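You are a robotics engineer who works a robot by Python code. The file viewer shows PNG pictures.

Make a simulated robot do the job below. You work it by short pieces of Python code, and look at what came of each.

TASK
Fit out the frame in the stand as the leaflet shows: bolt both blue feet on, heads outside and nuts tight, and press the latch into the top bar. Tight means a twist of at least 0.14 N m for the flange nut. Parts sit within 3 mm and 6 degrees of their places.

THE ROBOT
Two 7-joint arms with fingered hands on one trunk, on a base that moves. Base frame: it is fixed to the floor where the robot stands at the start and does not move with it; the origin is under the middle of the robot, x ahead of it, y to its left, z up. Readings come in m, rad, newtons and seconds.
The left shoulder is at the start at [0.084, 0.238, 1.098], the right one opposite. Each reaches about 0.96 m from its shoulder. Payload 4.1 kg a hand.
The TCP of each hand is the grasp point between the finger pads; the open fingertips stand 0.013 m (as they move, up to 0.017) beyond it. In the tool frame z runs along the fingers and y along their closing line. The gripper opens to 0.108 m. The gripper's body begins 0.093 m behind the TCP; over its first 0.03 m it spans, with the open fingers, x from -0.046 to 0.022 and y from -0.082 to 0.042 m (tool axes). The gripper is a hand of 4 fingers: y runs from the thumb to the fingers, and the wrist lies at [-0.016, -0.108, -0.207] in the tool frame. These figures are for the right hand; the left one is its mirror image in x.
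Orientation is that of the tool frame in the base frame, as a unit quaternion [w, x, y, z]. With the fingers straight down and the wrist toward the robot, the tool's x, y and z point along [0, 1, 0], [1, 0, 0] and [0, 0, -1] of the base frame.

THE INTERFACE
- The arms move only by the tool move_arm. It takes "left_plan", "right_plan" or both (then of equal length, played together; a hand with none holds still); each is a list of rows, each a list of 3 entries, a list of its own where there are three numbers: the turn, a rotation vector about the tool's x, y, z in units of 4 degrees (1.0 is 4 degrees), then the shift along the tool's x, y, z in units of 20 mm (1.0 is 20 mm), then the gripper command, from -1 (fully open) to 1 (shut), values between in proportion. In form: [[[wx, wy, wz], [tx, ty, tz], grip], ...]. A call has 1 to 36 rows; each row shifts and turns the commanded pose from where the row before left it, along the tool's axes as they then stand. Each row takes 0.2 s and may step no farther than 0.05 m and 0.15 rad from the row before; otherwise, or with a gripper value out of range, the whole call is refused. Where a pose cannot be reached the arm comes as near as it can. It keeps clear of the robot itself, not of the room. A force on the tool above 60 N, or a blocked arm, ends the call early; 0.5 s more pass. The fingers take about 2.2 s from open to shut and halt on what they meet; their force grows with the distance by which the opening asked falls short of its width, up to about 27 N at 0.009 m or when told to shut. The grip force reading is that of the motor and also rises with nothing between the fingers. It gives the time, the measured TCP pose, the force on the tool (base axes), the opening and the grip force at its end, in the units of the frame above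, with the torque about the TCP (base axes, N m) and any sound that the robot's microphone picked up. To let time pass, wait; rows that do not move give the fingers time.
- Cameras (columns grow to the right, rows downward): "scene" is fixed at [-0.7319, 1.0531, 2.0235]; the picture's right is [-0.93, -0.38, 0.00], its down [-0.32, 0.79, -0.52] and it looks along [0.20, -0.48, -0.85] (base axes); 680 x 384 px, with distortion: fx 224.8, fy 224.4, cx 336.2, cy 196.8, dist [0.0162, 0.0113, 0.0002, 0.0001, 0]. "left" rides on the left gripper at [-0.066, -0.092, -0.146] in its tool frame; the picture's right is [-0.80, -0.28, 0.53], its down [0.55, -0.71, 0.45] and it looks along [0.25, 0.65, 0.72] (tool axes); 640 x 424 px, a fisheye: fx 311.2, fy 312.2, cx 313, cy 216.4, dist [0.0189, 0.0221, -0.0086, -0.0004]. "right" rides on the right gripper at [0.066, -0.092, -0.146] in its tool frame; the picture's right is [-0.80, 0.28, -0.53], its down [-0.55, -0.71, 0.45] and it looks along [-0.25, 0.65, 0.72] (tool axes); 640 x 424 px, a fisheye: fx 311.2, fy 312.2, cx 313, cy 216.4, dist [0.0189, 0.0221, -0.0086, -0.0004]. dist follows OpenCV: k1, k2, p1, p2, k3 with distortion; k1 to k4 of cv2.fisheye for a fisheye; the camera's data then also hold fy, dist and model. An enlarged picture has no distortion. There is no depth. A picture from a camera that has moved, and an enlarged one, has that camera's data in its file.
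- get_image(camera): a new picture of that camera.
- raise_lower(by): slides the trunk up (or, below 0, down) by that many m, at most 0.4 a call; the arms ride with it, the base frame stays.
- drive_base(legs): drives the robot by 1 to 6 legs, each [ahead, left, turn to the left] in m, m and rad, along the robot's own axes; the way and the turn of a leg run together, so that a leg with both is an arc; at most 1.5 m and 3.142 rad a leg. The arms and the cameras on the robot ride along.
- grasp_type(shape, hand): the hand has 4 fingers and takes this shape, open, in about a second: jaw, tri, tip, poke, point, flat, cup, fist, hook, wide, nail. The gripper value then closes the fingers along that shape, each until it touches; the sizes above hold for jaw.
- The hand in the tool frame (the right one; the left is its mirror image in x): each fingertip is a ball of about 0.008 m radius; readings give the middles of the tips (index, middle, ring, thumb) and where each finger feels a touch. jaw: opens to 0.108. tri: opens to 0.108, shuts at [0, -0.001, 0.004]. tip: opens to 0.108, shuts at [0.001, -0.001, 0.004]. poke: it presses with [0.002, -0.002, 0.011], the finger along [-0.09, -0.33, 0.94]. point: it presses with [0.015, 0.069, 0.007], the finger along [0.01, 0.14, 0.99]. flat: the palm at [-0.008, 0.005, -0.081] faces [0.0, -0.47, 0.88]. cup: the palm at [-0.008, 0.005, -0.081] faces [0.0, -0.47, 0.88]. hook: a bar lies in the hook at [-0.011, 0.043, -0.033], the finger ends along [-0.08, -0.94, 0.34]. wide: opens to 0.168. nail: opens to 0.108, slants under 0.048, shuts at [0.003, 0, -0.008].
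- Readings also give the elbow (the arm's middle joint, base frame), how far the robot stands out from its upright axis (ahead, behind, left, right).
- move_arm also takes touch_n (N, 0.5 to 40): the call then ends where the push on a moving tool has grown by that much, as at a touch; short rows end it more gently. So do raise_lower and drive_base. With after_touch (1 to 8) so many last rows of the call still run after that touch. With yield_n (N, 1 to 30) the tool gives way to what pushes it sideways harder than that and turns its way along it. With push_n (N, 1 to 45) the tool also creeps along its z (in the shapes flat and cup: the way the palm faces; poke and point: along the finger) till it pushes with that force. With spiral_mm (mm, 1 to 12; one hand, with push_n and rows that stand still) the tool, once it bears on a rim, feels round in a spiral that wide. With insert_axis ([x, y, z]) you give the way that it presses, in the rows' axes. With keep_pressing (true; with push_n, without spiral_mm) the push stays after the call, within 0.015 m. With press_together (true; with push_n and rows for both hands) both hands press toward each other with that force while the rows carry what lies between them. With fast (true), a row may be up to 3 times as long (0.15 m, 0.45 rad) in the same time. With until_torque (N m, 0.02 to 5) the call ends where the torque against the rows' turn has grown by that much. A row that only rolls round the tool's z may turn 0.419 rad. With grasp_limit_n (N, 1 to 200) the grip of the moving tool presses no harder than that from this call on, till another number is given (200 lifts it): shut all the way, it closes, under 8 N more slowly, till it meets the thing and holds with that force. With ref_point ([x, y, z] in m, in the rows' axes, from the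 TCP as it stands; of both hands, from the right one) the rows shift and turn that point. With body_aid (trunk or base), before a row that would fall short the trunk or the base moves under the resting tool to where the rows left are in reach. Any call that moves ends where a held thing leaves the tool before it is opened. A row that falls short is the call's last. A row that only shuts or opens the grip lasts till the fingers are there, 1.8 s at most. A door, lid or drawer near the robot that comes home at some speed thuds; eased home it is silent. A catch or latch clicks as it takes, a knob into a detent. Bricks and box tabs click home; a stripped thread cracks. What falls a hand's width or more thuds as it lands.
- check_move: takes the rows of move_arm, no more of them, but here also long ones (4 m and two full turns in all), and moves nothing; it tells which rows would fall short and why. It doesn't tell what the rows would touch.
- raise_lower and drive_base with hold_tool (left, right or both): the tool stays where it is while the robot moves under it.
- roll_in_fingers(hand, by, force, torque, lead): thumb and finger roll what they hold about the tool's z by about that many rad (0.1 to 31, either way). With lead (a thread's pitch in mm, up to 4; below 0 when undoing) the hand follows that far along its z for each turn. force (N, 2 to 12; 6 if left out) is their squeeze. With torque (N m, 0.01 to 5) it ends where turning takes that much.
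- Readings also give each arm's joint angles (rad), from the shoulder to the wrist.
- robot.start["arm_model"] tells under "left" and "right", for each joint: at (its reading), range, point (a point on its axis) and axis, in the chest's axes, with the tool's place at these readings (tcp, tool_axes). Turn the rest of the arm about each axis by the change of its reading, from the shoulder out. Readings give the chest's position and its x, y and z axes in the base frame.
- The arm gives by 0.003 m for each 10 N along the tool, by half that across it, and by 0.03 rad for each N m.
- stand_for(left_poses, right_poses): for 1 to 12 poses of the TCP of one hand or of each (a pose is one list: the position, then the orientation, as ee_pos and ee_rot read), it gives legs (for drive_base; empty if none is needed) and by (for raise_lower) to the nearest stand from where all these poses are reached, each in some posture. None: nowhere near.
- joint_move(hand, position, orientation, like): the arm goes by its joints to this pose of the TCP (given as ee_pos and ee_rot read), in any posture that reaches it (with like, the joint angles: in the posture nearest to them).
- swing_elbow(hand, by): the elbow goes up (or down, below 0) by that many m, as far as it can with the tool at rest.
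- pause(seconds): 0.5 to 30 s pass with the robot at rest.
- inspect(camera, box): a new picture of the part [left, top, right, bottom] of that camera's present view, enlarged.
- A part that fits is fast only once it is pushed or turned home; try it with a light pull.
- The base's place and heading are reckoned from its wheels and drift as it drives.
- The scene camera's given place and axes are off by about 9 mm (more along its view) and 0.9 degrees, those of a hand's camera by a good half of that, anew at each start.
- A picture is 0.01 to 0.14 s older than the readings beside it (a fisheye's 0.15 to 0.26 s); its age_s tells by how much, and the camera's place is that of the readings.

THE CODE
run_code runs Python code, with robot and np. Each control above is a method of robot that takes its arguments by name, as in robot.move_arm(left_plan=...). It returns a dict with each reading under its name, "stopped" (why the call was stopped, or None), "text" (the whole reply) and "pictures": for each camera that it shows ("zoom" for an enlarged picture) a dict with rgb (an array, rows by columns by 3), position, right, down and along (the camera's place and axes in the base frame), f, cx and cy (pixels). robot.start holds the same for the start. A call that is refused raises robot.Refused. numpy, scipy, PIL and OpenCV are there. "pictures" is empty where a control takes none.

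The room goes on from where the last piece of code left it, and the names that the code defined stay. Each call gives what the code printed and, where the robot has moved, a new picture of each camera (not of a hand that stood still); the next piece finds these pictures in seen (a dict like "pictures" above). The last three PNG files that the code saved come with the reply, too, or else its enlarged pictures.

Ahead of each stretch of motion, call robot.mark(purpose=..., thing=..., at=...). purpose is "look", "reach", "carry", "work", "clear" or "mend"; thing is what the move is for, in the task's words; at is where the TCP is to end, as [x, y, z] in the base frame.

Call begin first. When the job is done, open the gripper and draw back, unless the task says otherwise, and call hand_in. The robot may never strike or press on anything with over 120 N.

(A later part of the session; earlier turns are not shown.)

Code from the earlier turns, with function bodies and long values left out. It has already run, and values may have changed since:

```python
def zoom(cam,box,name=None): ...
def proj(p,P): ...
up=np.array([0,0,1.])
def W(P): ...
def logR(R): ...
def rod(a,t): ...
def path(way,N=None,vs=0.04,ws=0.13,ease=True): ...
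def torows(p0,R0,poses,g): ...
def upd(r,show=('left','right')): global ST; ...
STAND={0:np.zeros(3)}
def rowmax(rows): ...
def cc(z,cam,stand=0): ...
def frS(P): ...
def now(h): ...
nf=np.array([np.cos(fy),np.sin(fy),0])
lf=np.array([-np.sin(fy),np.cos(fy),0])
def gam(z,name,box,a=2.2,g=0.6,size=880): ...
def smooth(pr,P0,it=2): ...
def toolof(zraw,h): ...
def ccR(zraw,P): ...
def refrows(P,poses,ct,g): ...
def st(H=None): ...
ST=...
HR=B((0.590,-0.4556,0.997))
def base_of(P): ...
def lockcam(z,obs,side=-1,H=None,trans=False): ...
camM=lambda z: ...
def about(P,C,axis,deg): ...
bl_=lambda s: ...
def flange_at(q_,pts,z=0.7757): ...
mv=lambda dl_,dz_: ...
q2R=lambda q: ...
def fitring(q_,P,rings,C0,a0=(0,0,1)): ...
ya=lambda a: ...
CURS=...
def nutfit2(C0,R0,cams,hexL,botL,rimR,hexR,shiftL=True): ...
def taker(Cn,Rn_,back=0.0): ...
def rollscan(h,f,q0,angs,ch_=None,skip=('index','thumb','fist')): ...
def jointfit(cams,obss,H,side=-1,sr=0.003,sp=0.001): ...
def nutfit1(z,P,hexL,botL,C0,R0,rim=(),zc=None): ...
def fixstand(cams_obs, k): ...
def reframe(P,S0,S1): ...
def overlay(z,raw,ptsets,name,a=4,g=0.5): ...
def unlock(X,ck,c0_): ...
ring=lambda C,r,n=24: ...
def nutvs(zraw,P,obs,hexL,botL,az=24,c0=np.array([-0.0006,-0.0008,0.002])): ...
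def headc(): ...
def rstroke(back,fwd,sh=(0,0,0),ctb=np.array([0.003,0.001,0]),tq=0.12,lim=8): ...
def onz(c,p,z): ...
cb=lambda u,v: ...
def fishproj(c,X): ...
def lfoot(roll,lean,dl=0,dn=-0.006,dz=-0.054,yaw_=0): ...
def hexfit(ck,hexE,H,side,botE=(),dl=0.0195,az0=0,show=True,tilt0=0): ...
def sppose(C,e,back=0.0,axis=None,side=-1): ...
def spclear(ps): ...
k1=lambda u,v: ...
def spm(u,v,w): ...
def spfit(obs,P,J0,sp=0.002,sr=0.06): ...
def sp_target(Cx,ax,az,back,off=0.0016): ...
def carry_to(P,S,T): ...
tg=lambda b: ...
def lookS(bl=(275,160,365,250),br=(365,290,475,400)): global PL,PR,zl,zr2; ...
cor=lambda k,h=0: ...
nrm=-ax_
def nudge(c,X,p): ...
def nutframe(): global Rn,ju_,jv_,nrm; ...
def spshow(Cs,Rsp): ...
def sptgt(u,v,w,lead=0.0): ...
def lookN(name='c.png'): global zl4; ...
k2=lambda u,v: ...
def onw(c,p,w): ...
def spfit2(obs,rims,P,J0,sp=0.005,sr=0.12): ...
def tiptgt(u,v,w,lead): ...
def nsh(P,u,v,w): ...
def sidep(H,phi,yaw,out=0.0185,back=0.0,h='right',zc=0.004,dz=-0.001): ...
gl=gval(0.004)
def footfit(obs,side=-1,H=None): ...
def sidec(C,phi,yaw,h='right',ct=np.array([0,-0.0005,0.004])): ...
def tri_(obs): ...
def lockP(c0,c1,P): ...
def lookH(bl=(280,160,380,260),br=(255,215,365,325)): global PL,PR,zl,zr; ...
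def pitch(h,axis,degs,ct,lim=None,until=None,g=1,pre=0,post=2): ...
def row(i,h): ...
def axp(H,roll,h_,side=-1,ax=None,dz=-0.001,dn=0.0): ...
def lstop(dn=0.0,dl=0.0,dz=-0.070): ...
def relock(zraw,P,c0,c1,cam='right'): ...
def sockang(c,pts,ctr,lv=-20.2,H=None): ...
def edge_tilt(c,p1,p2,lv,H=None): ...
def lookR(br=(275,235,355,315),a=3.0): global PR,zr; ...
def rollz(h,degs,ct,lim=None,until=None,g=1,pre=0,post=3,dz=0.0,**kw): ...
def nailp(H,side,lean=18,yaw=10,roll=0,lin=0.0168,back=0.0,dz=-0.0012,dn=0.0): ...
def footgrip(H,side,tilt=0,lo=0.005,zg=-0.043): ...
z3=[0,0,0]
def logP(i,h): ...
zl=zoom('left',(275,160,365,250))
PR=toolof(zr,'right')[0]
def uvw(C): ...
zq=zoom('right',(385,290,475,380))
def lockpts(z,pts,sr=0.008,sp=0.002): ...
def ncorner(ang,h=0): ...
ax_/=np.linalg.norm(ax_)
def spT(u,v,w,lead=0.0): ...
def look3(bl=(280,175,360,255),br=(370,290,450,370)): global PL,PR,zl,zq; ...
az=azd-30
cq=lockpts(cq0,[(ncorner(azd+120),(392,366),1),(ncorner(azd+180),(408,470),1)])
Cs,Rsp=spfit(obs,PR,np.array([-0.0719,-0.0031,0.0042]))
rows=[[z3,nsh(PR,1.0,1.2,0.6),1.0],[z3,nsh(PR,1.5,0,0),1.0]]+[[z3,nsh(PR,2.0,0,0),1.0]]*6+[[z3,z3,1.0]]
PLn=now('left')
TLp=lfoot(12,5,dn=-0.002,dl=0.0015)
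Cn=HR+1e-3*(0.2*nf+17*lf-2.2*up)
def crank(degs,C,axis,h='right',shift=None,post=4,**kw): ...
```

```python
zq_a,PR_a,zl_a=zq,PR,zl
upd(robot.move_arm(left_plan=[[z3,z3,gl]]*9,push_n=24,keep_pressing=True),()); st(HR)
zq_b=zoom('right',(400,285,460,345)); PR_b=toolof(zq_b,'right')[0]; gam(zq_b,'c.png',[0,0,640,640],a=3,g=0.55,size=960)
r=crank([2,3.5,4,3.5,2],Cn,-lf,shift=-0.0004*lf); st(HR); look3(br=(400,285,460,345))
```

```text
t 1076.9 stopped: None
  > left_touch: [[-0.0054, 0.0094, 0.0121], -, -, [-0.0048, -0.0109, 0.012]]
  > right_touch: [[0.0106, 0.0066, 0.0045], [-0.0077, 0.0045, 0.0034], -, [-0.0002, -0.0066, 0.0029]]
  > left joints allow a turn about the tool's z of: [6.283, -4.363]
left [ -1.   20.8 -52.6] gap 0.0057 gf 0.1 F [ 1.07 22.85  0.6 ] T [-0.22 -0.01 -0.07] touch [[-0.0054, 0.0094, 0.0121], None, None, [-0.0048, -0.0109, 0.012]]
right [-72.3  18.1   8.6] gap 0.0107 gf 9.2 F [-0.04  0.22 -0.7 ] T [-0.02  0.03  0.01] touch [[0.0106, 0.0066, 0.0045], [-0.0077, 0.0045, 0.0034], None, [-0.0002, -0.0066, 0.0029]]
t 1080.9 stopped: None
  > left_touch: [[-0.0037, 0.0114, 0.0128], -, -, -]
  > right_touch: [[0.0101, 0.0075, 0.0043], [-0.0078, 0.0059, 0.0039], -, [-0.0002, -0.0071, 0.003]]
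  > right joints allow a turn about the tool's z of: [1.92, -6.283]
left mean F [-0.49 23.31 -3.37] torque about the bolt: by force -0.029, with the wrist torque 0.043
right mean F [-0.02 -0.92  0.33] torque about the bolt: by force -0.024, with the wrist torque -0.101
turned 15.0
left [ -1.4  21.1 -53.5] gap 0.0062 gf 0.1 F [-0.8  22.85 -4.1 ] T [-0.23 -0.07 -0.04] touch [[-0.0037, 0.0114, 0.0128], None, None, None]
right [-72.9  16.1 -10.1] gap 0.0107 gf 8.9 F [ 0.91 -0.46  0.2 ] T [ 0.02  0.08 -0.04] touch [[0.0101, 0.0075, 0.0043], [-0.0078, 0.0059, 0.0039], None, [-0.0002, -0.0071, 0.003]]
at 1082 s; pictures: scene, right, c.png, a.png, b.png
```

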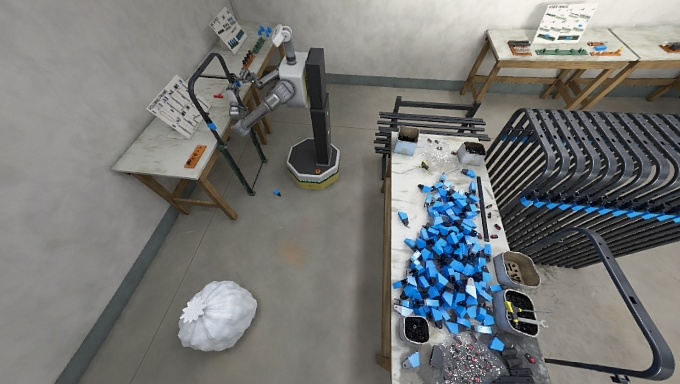

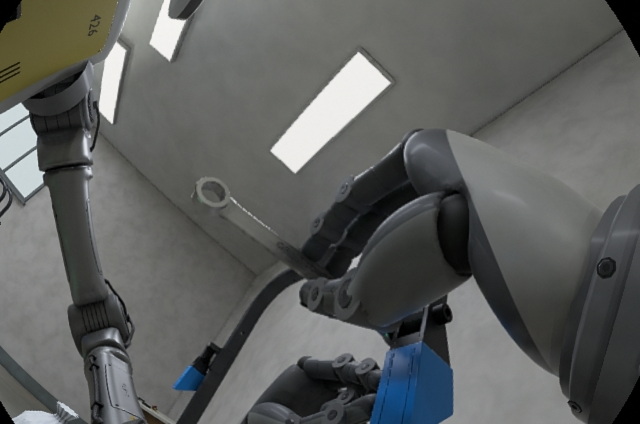

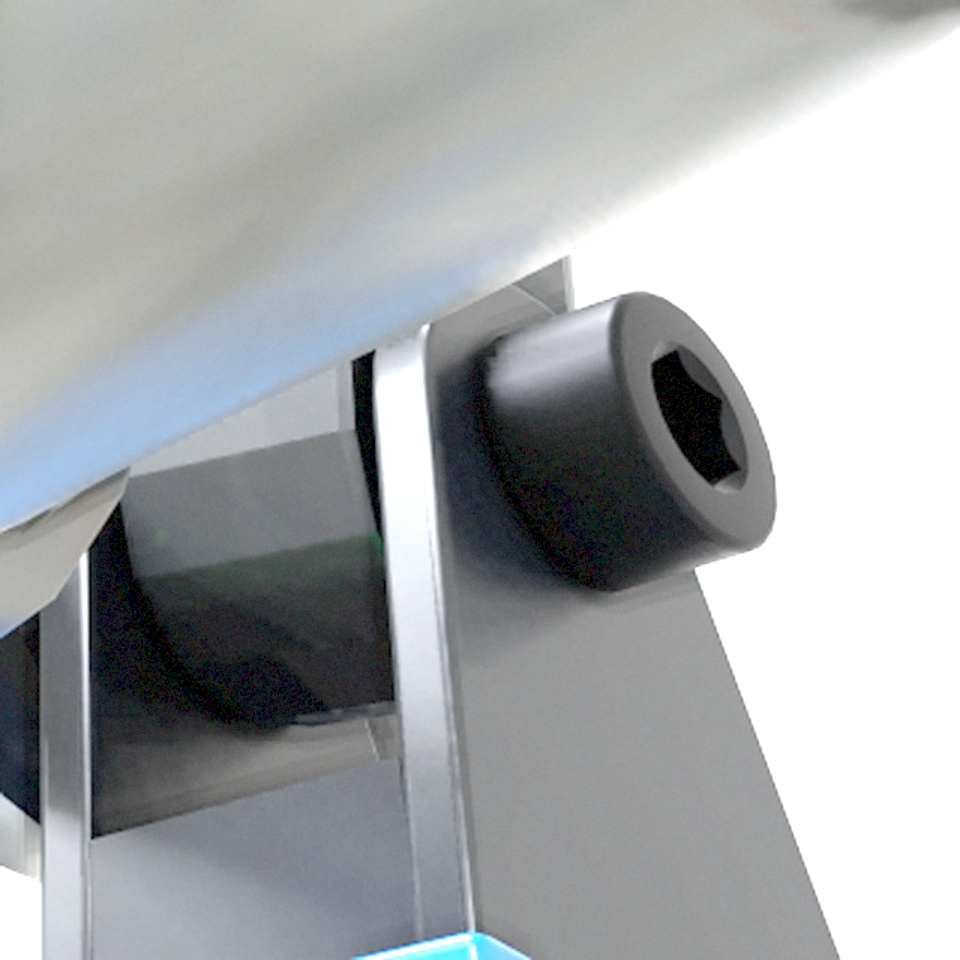

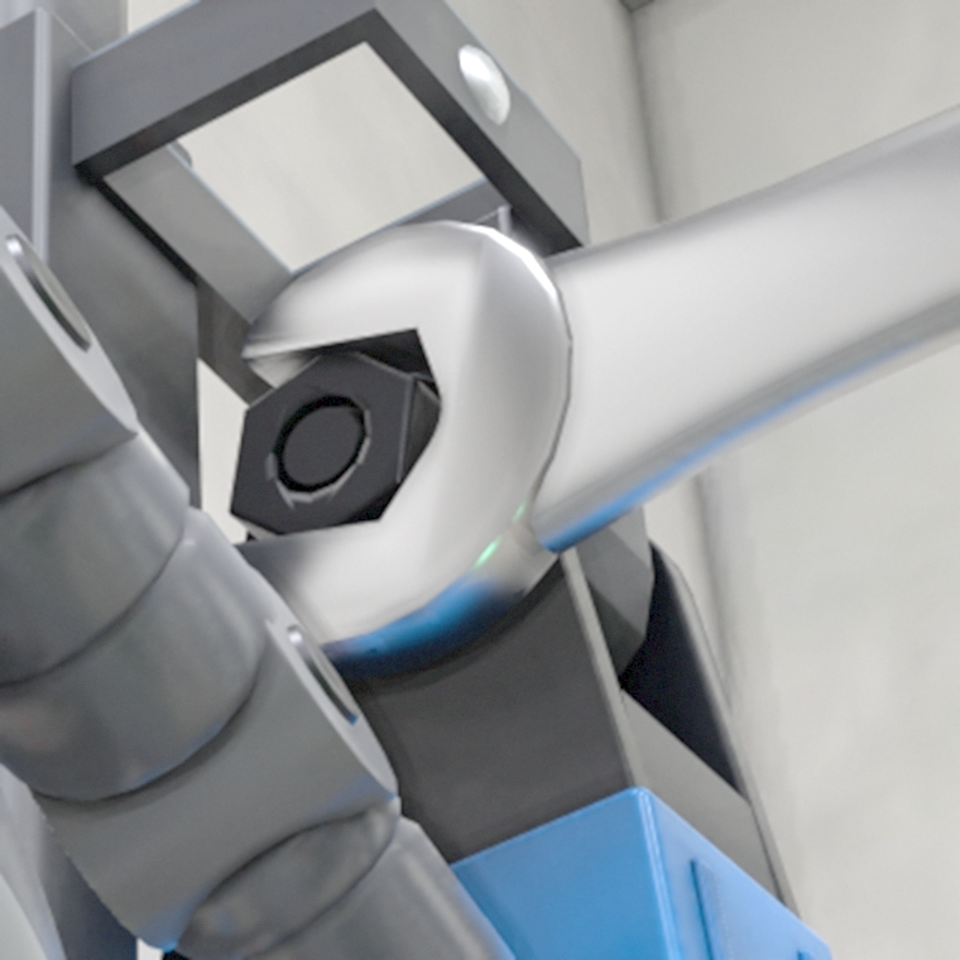

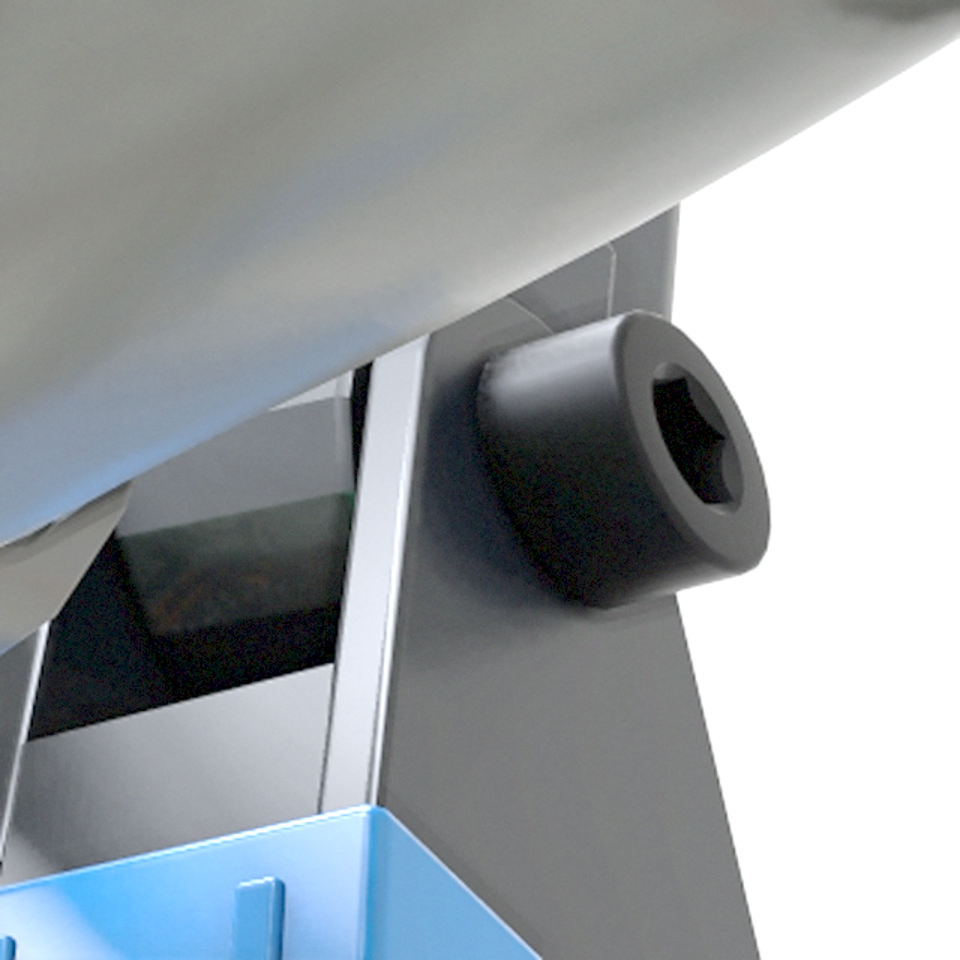

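```python
sockang(ccR(zq_b,PR_b),[(680,345),(722,402),(738,470)],(697,415),lv=-21); sockang(ccR(zq,PR),[(685,378),(724,442),(732,502)],(695,440),lv=-21)
r=crank([2,3.5,3.5,3.5,3.5,2],Cn,-lf,touch_n=6); st(HR); look3(br=(400,285,460,345))
print(r['text'])
```

```text
socket corners (angle from up toward +n, mod 60; radius) [[46.6, 3.4], [56.9, 2.7], [0.8, 3.4]]
socket corners (angle from up toward +n, mod 60; radius) [[39.4, 3.1], [57.9, 2.5], [56.1, 3.4]]
t 1087.9 stopped: None
  > left_touch: [[-0.004, 0.0126, 0.0124], -, -, -]
  > right_touch: [[0.0094, 0.0075, 0.0036], [-0.0082, 0.0065, 0.0029], -, [-0.0003, -0.0068, 0.0027]]
  > right joints allow a turn about the tool's z of: [4.887, -6.283]
left mean F [-0.29 24.46 -6.08] torque about the bolt: by force -0.022, with the wrist torque 0.008
right mean F [-0.44 -1.51  1.07] torque about the bolt: by force -0.086, with the wrist torque -0.077
turned 18.2
left [ -0.4  21.3 -55.1] gap 0.0043 gf 0.1 F [-0.07 24.   -6.3 ] T [-0.27 -0.03 -0.06] touch [[-0.004, 0.0126, 0.0124], None, None, None]
right [-67.7  17.1 -33.6] gap 0.0118 gf 8.8 F [-0.33 -1.57  1.6 ] T [-0.   -0.01  0.01] touch [[0.0094, 0.0075, 0.0036], [-0.0082, 0.0065, 0.0029], None, [-0.0003, -0.0068, 0.0027]]
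t: 1087.9
left_ee_pos: [0.6629, -0.2554, 0.9419]
left_ee_rot: [0.741, 0.651, 0.161, 0.023]
left_force: [-6.5, 23.1, -6.3]
left_mean force: [-7.02, 23.43, -6.08]
left_still pressing with: 24
left_torque: [-0.25, -0.1, -0.06]
left_finger_gap: 0.0043
left_grip_force: 0.1
left_shape: tip
left_fingertips: [[-0.0006, 0.01, 0.0052], [0.0086, -0.0044, -0.0504], [0.0273, -0.0079, -0.0601], [-0.0008, -0.0112, 0.003]]
left_touch: [[-0.004, 0.0126, 0.0124], -, -, -]
left_joint angles: [0.918, 0.588, -1.403, 1.606, 0.897, 1.04, 0.461]
left_elbow: [0.3466, 0.1298, 0.9211]
right_ee_pos: [0.5992, -0.2774, 0.9634]
right_ee_rot: [0.082, -0.235, 0.658, 0.711]
right_force: [0.1, -1.6, 1.6]
right_mean force: [-0.01, -1.57, 1.07]
right_torque: [0.0, -0.01, 0.01]
right_finger_gap: 0.0118
right_grip_force: 8.8
right_shape: tri
right_fingertips: [[0.0095, 0.0125, 0.0043], [-0.009, 0.0121, 0.0039], [-0.0265, -0.0049, -0.0705], [0.0001, -0.0118, 0.0035]]
right_touch: [[0.0094, 0.0075, 0.0036], [-0.0082, 0.0065, 0.0029], -, [-0.0003, -0.0068, 0.0027]]
right_joint angles: [0.571, 0.84, -0.916, 1.663, 0.117, 1.246, 0.548]
right_elbow: [0.4893, -0.7278, 0.8971]
right joints allow a turn about the tool's z of: [4.887, -6.283]
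trunk travel left (down, up): [-0.612, 0.328]
robot x, y, heading: [0.0838, -0.3381, 0.288]
stands out: [0.637, 0.289, 0.451, 0.567]
chest position: [0.0851, -0.337, 1.1027]
chest axes: [[0.959, 0.2833, -0.0045], [-0.2833, 0.959, -0.0027], [0.0036, 0.0038, 1.0]]
at 1089 s; pictures: scene, right, left, a.png, b.png
```

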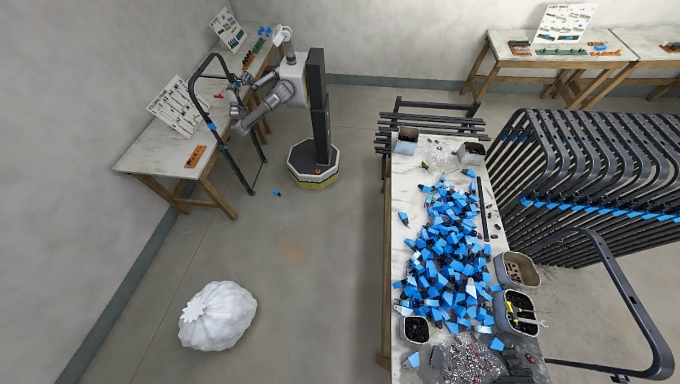

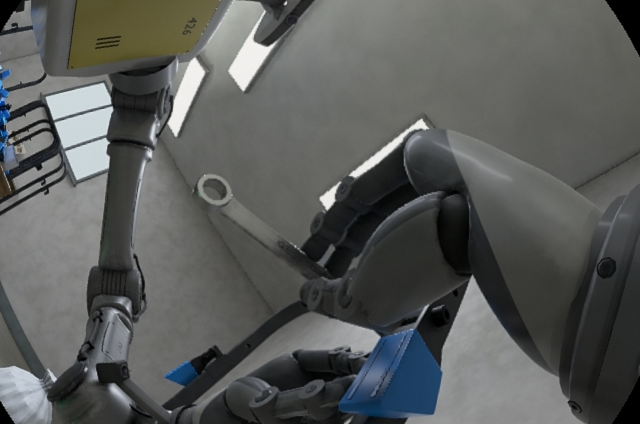

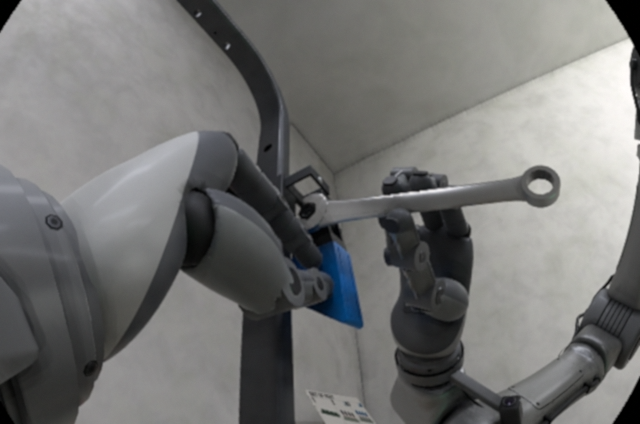

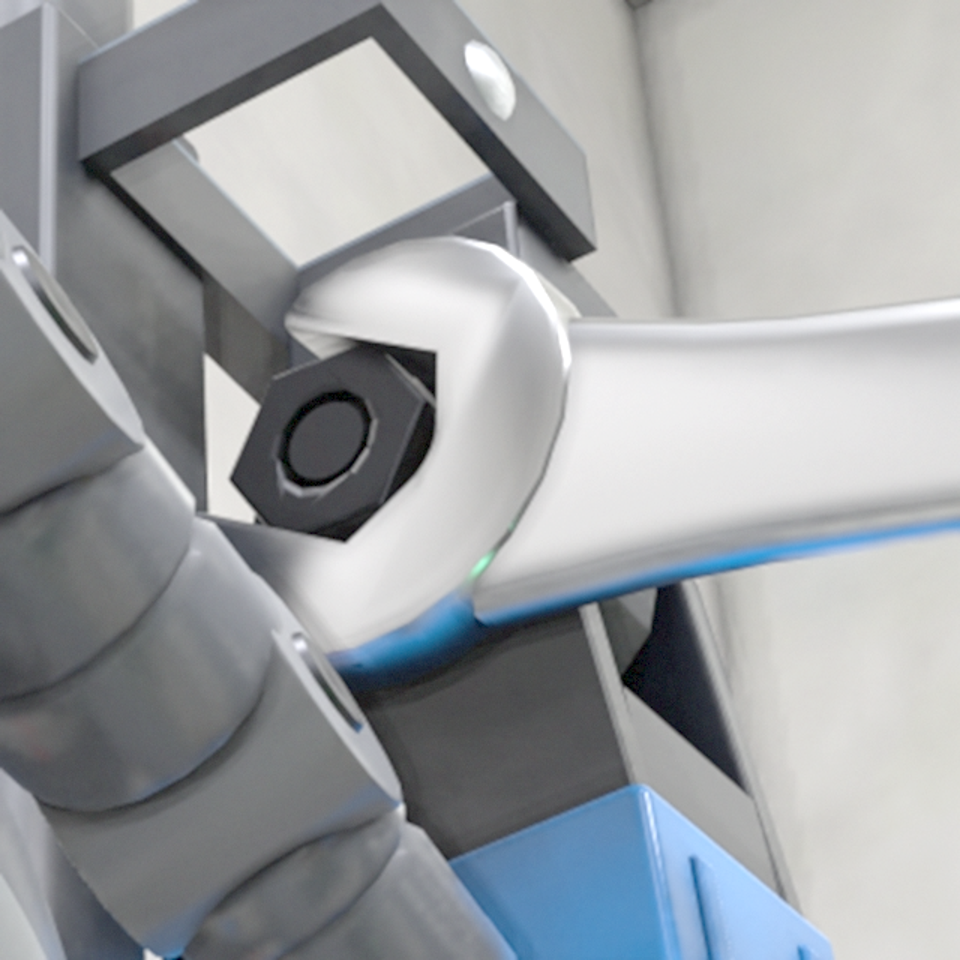

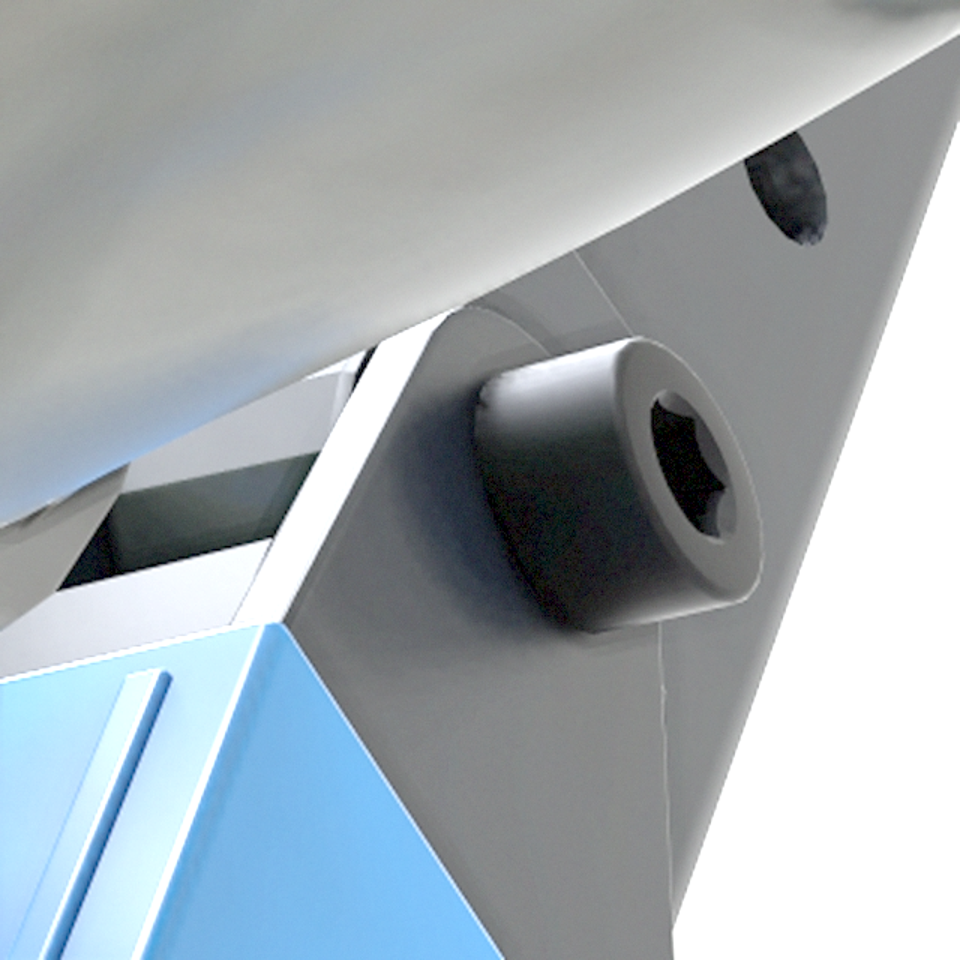

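```python
sockang(ccR(zq,PR),[(657,400),(693,418),(726,488),(721,537)],(689,467),lv=-21)
cL0=cc(zl,'left',8); cLk=lockcam(cL0,{'bb':(379,2),'db':(79,165),'ab':(596,250),'a':(585,153),'kfi':(510,201)},-1,HR)
Cx,ax2,azd=hexfit(cLk,[(272,378),(367,343),(421,403),(383,502),(283,537),(230,478)],HR,-1,dl=0.0195,tilt0=-6)
def jdir(a): return np.cos(np.radians(a))*nf+np.sin(np.radians(a))*up
def reset_path(P,C,axis,ajaw,turn,back=0.0165,unw=3):
    P1=about(P,C,axis,-unw); j=jdir(ajaw-unw*np.sign(-axis@lf)); P2=(P1[0]-back*j,P1[1])
    mid=[about((P2[0]-0.002*j*np.sin(np.pi*f),P2[1]),C,axis,-(turn-unw)*f) for f in np.linspace(0,1,10)[1:]]
    return [P1,(P1[0]-0.25*back*j,P1[1]),(P1[0]-0.65*back*j,P1[1]),P2]+mid
ajaw=40.0
ps=reset_path(PR,Cn,-lf,ajaw,63); ps=smooth(ps,PR,0)
rows=torows(*PR,ps,1.0)+[[z3,z3,1.0]]; print(rowmax(rows))
robot.mark(purpose='work',thing='right flange nut',at=base_of(ps[-1][0]))
upd(robot.move_arm(right_plan=rows),()); st(HR); look3(br=(360,280,460,380))
```

```text
socket corners (angle from up toward +n, mod 60; radius) [[48.8, 3.4], [42.9, 2.9], [57.7, 2.9], [50.8, 3.5]]
res [0.03 0.31 0.09 0.45 0.33] rot [ 0.11 -0.15 -0.  ] shift [-2.2  0.8 -0. ]
hex end [ 0.6 19.  -2. ] tilt about n -5.0, about up 1.3, corner at 2.9 res 2.3
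(np.float64(0.11635528346628887), np.float64(0.010789987485510431))
t 1092.6 stopped: None
  > left_touch: [[-0.0034, 0.012, 0.0127], -, -, -]
  > right_touch: [[0.0105, 0.0073, 0.0035], [-0.0086, 0.0053, 0.0042], -, [-0.0009, -0.0082, 0.0028]]
  > right joints allow a turn about the tool's z of: [0.698, -6.283]
left [ -0.8  21.3 -54.7] gap 0.0042 gf 0.1 F [-1.47 24.91 -5.5 ] T [-0.25 -0.   -0.04] touch [[-0.0034, 0.012, 0.0127], None, None, None]
right [-71.3  14.7  50.3] gap 0.0106 gf 8.6 F [-0.34 -0.11 -0.2 ] T [-0.01 -0.02  0.  ] touch [[0.0105, 0.0073, 0.0035], [-0.0086, 0.0053, 0.0042], None, [-0.0009, -0.0082, 0.0028]]
at 1094 s; pictures: scene, right, left, a.png, b.png
```

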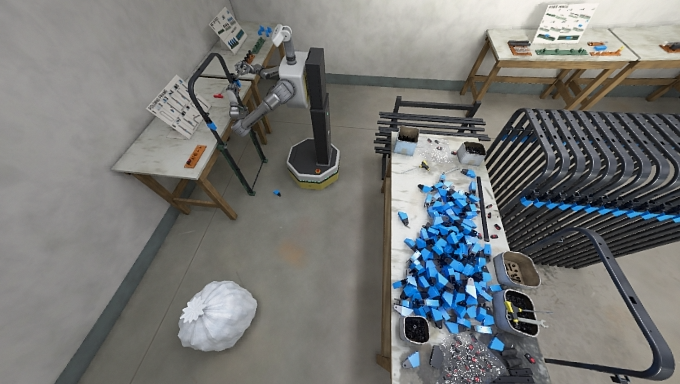

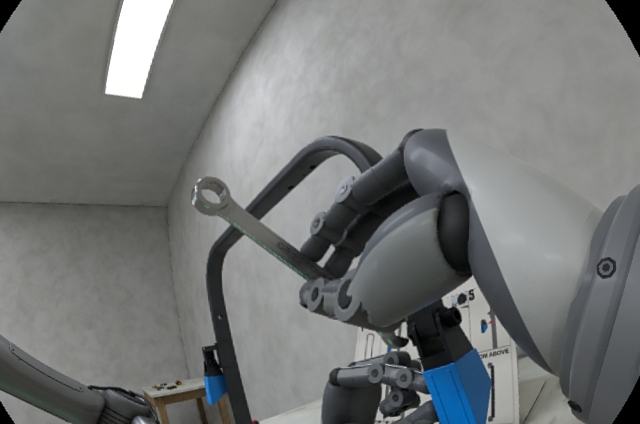

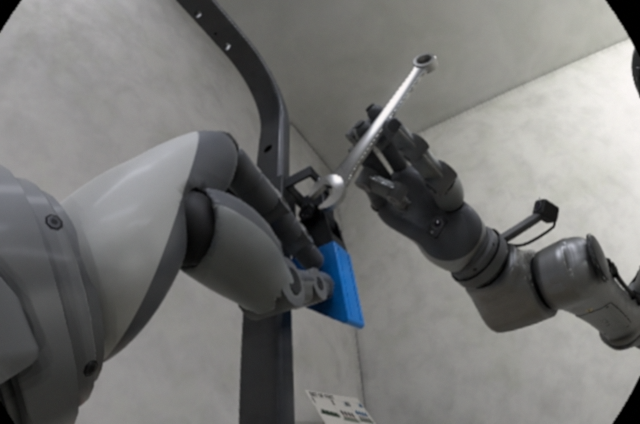

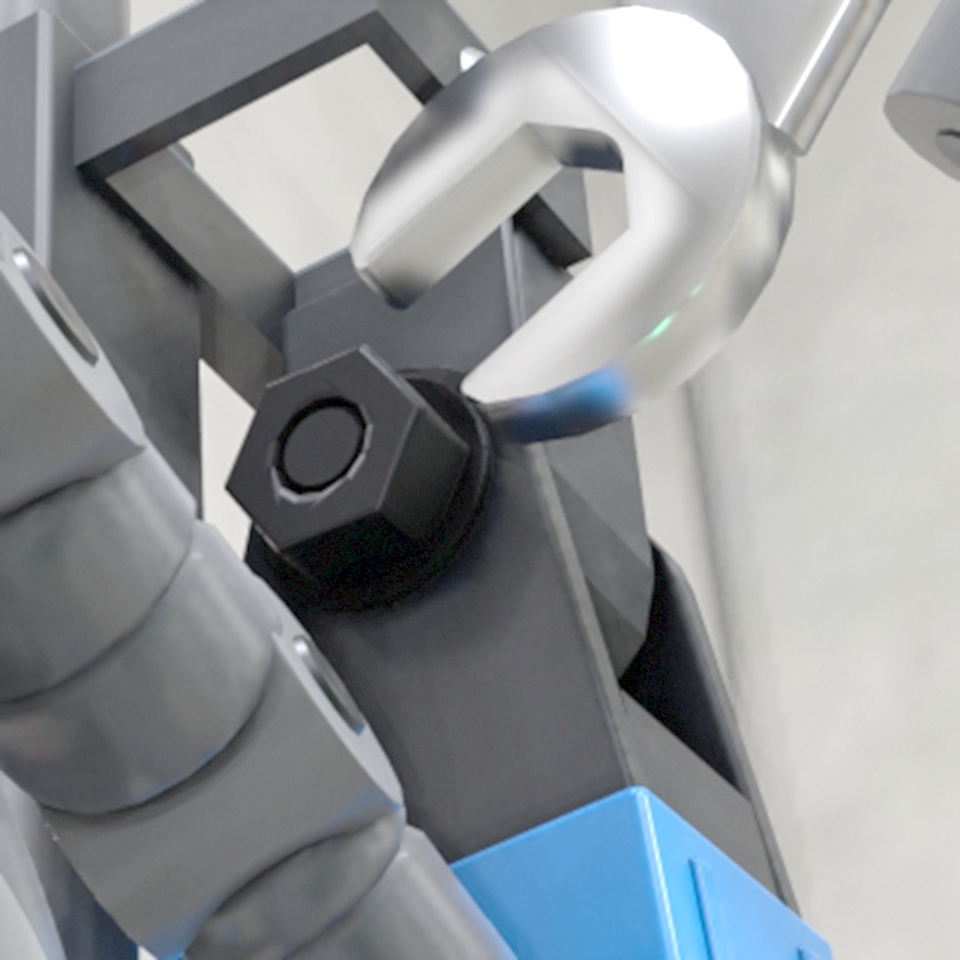

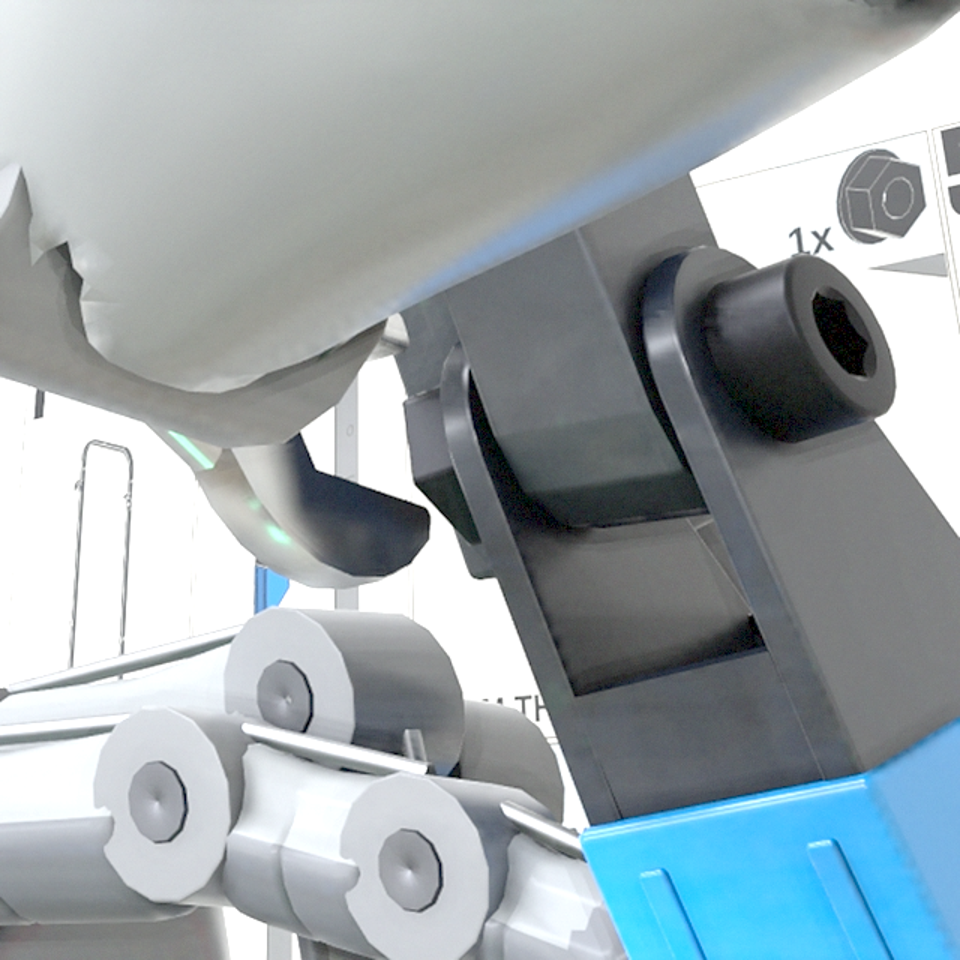

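```python
Jh=np.array([-0.0710,-0.0027,0.0038])
def refit(lock,hexE,botE,spL,nutR,spR,H=HR,side=-1,tilt0=-5,azpref=-15,dl=0.0193):
    global cLk,Cx,ax_,azd,az,cq,Cs,Rsp
    cL0=cc(zl,'left',8); cLk=lockcam(cL0,lock,side,H)
    Cx,ax_,azd=hexfit(cLk,hexE,H,side,botE=botE,dl=dl,tilt0=tilt0)
    az=azd-30; az=az+60*np.round((azpref-az)/60); nutframe()
    cq0=ccR(zq,PR); cs=[ncorner(azd+60*k) for k in range(6)]; px=(proj(cq0,cs)+0.5)*1.5
    cq=lockpts(cq0,[(cs[int(np.argmin(np.linalg.norm(px-np.array(p),axis=1)))],p,1) for p in nutR])
    M={'ut':spm(10.2,7,3),'uh':spm(-3.75,6.65,3),'lh':spm(-3.75,-6.65,3),'lt':spm(10.2,-7,3),'utf':spm(10.2,7,-3),'uhf':spm(-3.75,6.65,-3),'lhf':spm(-3.75,-6.65,-3),'ltf':spm(10.2,-7,-3)}
    Cs,Rsp=spfit([(cLk,p,M[k]) for k,p in spL.items()]+[(cq,p,M[k]) for k,p in spR.items()],PR,Jh,sr=0.1)
    print('seat u,v,w',uvw(Cs),'az wanted %.1f'%az,'nut normal',W(nrm).round(3))
refit({'bb':(378,9),'db':(74,165),'stfi':(44,11)},[(267,386),(361,345),(416,408),(379,511),(279,550),(226,486)],[(467,452),(420,542)],
      {'ut':(356,268),'uh':(527,124),'lh':(630,228),'lt':(463,390),'utf':(404,306),'uhf':(562,167)},[(404,400),(413,478)],{'ltf':(430,513),'lhf':(315,470),'utf':(408,340)})
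```

```text
res [0.21 0.19 0.29] rot [-0.03 -0.17 -0.15] shift [-1.6  0.5  1.3]
hex end [ 0.9 18.9 -1.8] tilt about n -5.9, about up 0.2, corner at 2.9 res 2.7
res [0.7 0.7] rot [ 0.01 -0.04 -0.15] shift [ 0.2 -0.6  0.1]
res [0.23 0.44 0.23 0.13 0.48 0.33 0.49 0.17 0.75] seat in tool [-71.6  -3.    5.9] rot [ 5.6 -0.1  3.5] | seat [-17.   18.8   6.3] jaw angle -24.4 normal [-0.016  0.995 -0.1  ]
seat u,v,w [-19.6  -1.   -0.8] az wanted -27.1 nut normal [ 0.004  0.995 -0.103]
at 1094 s; pictures: none, as the robot has not moved
```

```python
def slide_on(w=-1.9,uend=-2.6,lead=0.0,h='right'):
    u0,v0,w0=uvw(Cs); T=sptgt(u0+1.5,0,w+2.5,lead); Pa=carry_to(PR,(Cs,Rsp),T); Pb=carry_to(PR,(Cs,Rsp),sptgt(uend,0,w+2.5,lead))
    ps=path([PR,Pa],N=2)+path([Pa,Pb],N=6,ease=False)+[Pb]
    r=upd(robot.move_arm(right_plan=torows(*PR,ps,1.0),touch_n=5),()); return r
r=slide_on(lead=-2.0); st(HR)
if not r['stopped']:
    Cn=Cx+0.002*ax_
    r=crank([2,4,5,5,5,5,4,2],Cn,-nrm,touch_n=6); st(HR)
look3(br=(400,285,460,345))
```

```text
t 1099.1 stopped: None
  > left_touch: [[-0.0028, 0.0126, 0.0123], -, -, -]
  > right_touch: [[0.0097, 0.0077, 0.0027], [-0.0087, 0.0048, 0.0043], -, [0.0001, -0.0087, 0.0029]]
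  > right joints allow a turn about the tool's z of: [1.047, -6.283]
left [ -0.9  21.1 -54.6] gap 0.0053 gf 0.1 F [ 0.5  23.42 -4.6 ] T [-0.28 -0.   -0.02] touch [[-0.0028, 0.0126, 0.0123], None, None, None]
right [-54.5  15.4  45.1] gap 0.0106 gf 9.3 F [ 0.48  0.59 -1.9 ] T [-0.01  0.    0.02] touch [[0.0097, 0.0077, 0.0027], [-0.0087, 0.0048, 0.0043], None, [0.0001, -0.0087, 0.0029]]
t 1102.2 stopped: None
  > left_touch: [[-0.0039, 0.0116, 0.0132], -, -, -]
  > right_touch: [[0.0109, 0.0081, 0.0041], [-0.0078, 0.0058, 0.0039], -, [0.0004, -0.0067, 0.0031]]
  > right joints allow a turn about the tool's z of: [4.189, -4.712]
left mean F [ 3.43 23.2  -6.14] torque about the bolt: by force 0.180, with the wrist torque 0.176
right mean F [-2.35  0.35  2.32] torque about the bolt: by force -0.148, with the wrist torque -0.184
turned 32.0
left [ -0.5  20.7 -54.7] gap 0.0068 gf 0.0 F [ 3.86 23.94 -6.3 ] T [-0.21  0.01  0.02] touch [[-0.0039, 0.0116, 0.0132], None, None, None]
right [-70.5  10.8   7.5] gap 0.0112 gf 9.0 F [-2.26 -1.03  2.8 ] T [-0.    0.03 -0.05] touch [[0.0109, 0.0081, 0.0041], [-0.0078, 0.0058, 0.0039], None, [0.0004, -0.0067, 0.0031]]
at 1104 s; pictures: scene, right, a.png, b.png
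```

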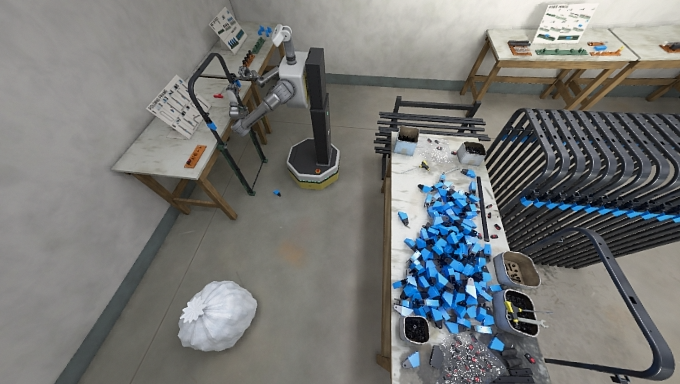

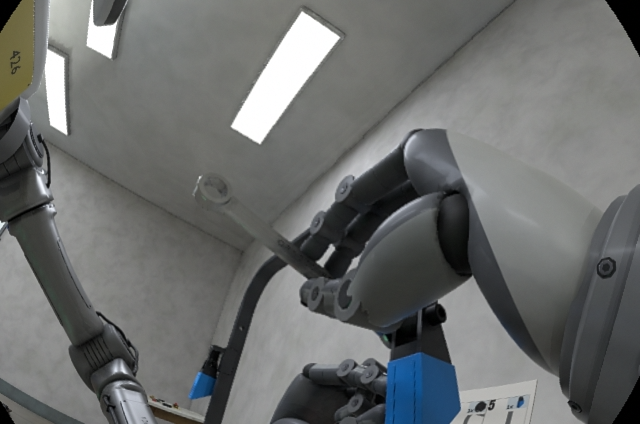

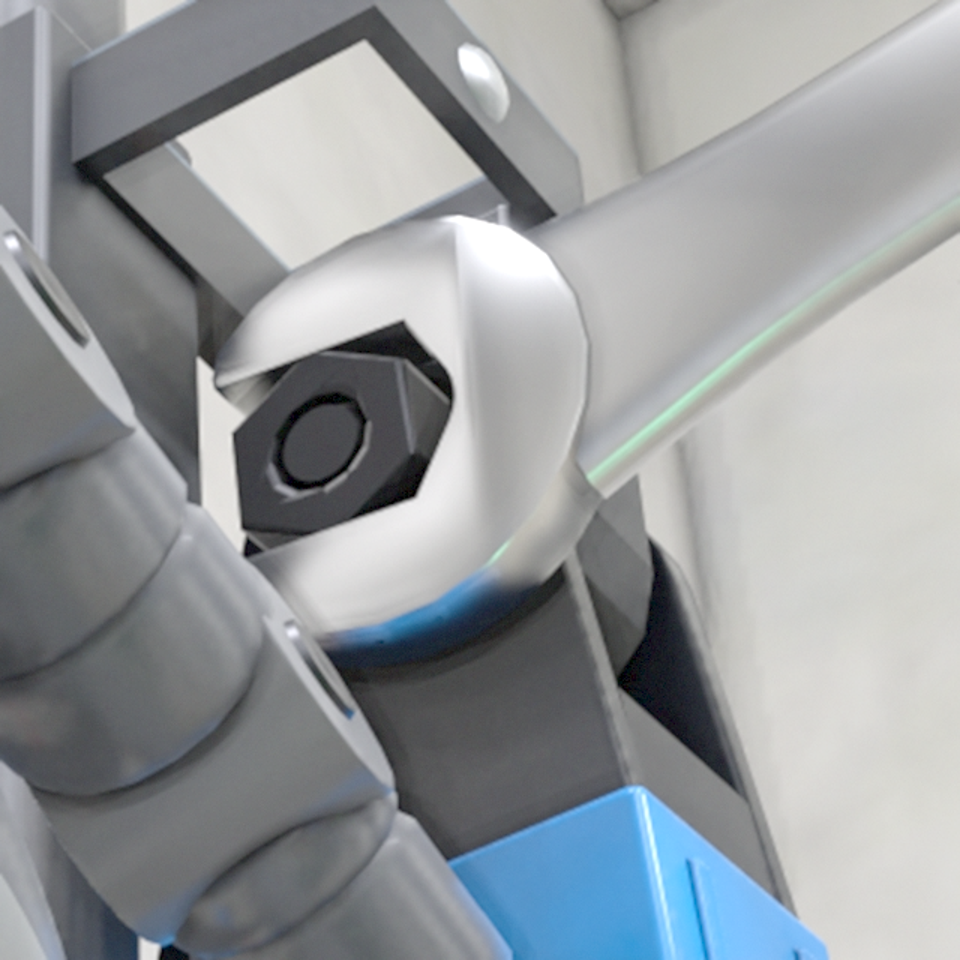

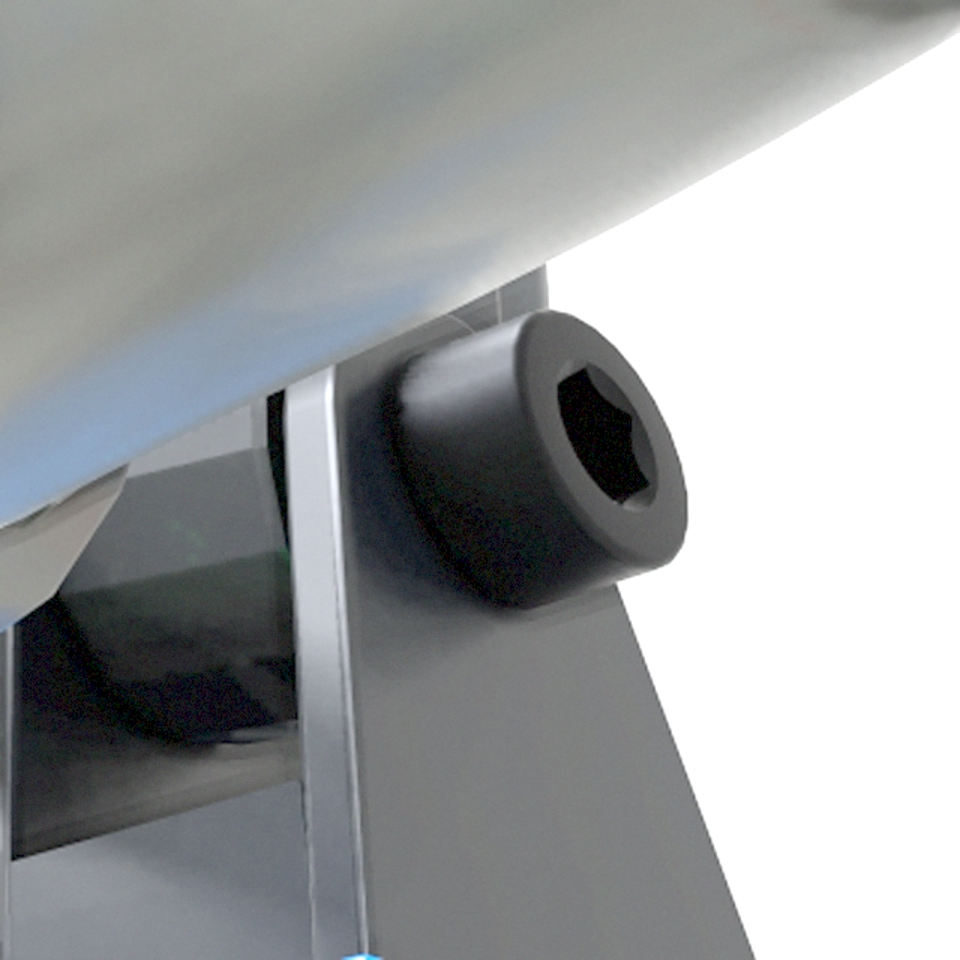

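```python
r=crank([2,4,5,5,5,4,3,2],Cn,-nrm,touch_n=5); st(HR)
look3(br=(400,285,460,345))
```

```text
t 1109.2 stopped: stopped in row 9 (right hand): the force on the tool changed by as much as was asked; the commanded pose now lies on the row's line, as far along as the tool got
  > left_touch: [[-0.0044, 0.0115, 0.0128], -, -, -]
  > right_touch: [[0.0104, 0.0071, 0.0033], [-0.0089, 0.0052, 0.0039], -, [-0.0002, -0.0076, 0.003]]
  > right joints allow a turn about the tool's z of: [4.712, -4.538]
  > stopped in row 9 (right hand): the force on the tool changed by as much as was asked; the commanded pose now lies on the row's line, as far along as the tool got
left mean F [ 2.28 23.58 -5.3 ] torque about the bolt: by force 0.118, with the wrist torque 0.093
right mean F [-3.55 -1.48 -1.  ] torque about the bolt: by force -0.007, with the wrist torque -0.015
turned 27.7
left [ -0.5  21.2 -54.7] gap 0.0046 gf 0.0 F [ 2.11 23.6  -5.3 ] T [-0.26  0.02 -0.03] touch [[-0.0044, 0.0115, 0.0128], None, None, None]
right [-66.3   7.1 -24.4] gap 0.0113 gf 8.7 F [-3.53 -1.51 -1.  ] T [-0.03  0.01  0.  ] touch [[0.0104, 0.0071, 0.0033], [-0.0089, 0.0052, 0.0039], None, [-0.0002, -0.0076, 0.003]]
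at 1111 s; pictures: scene, right, a.png, b.png
```

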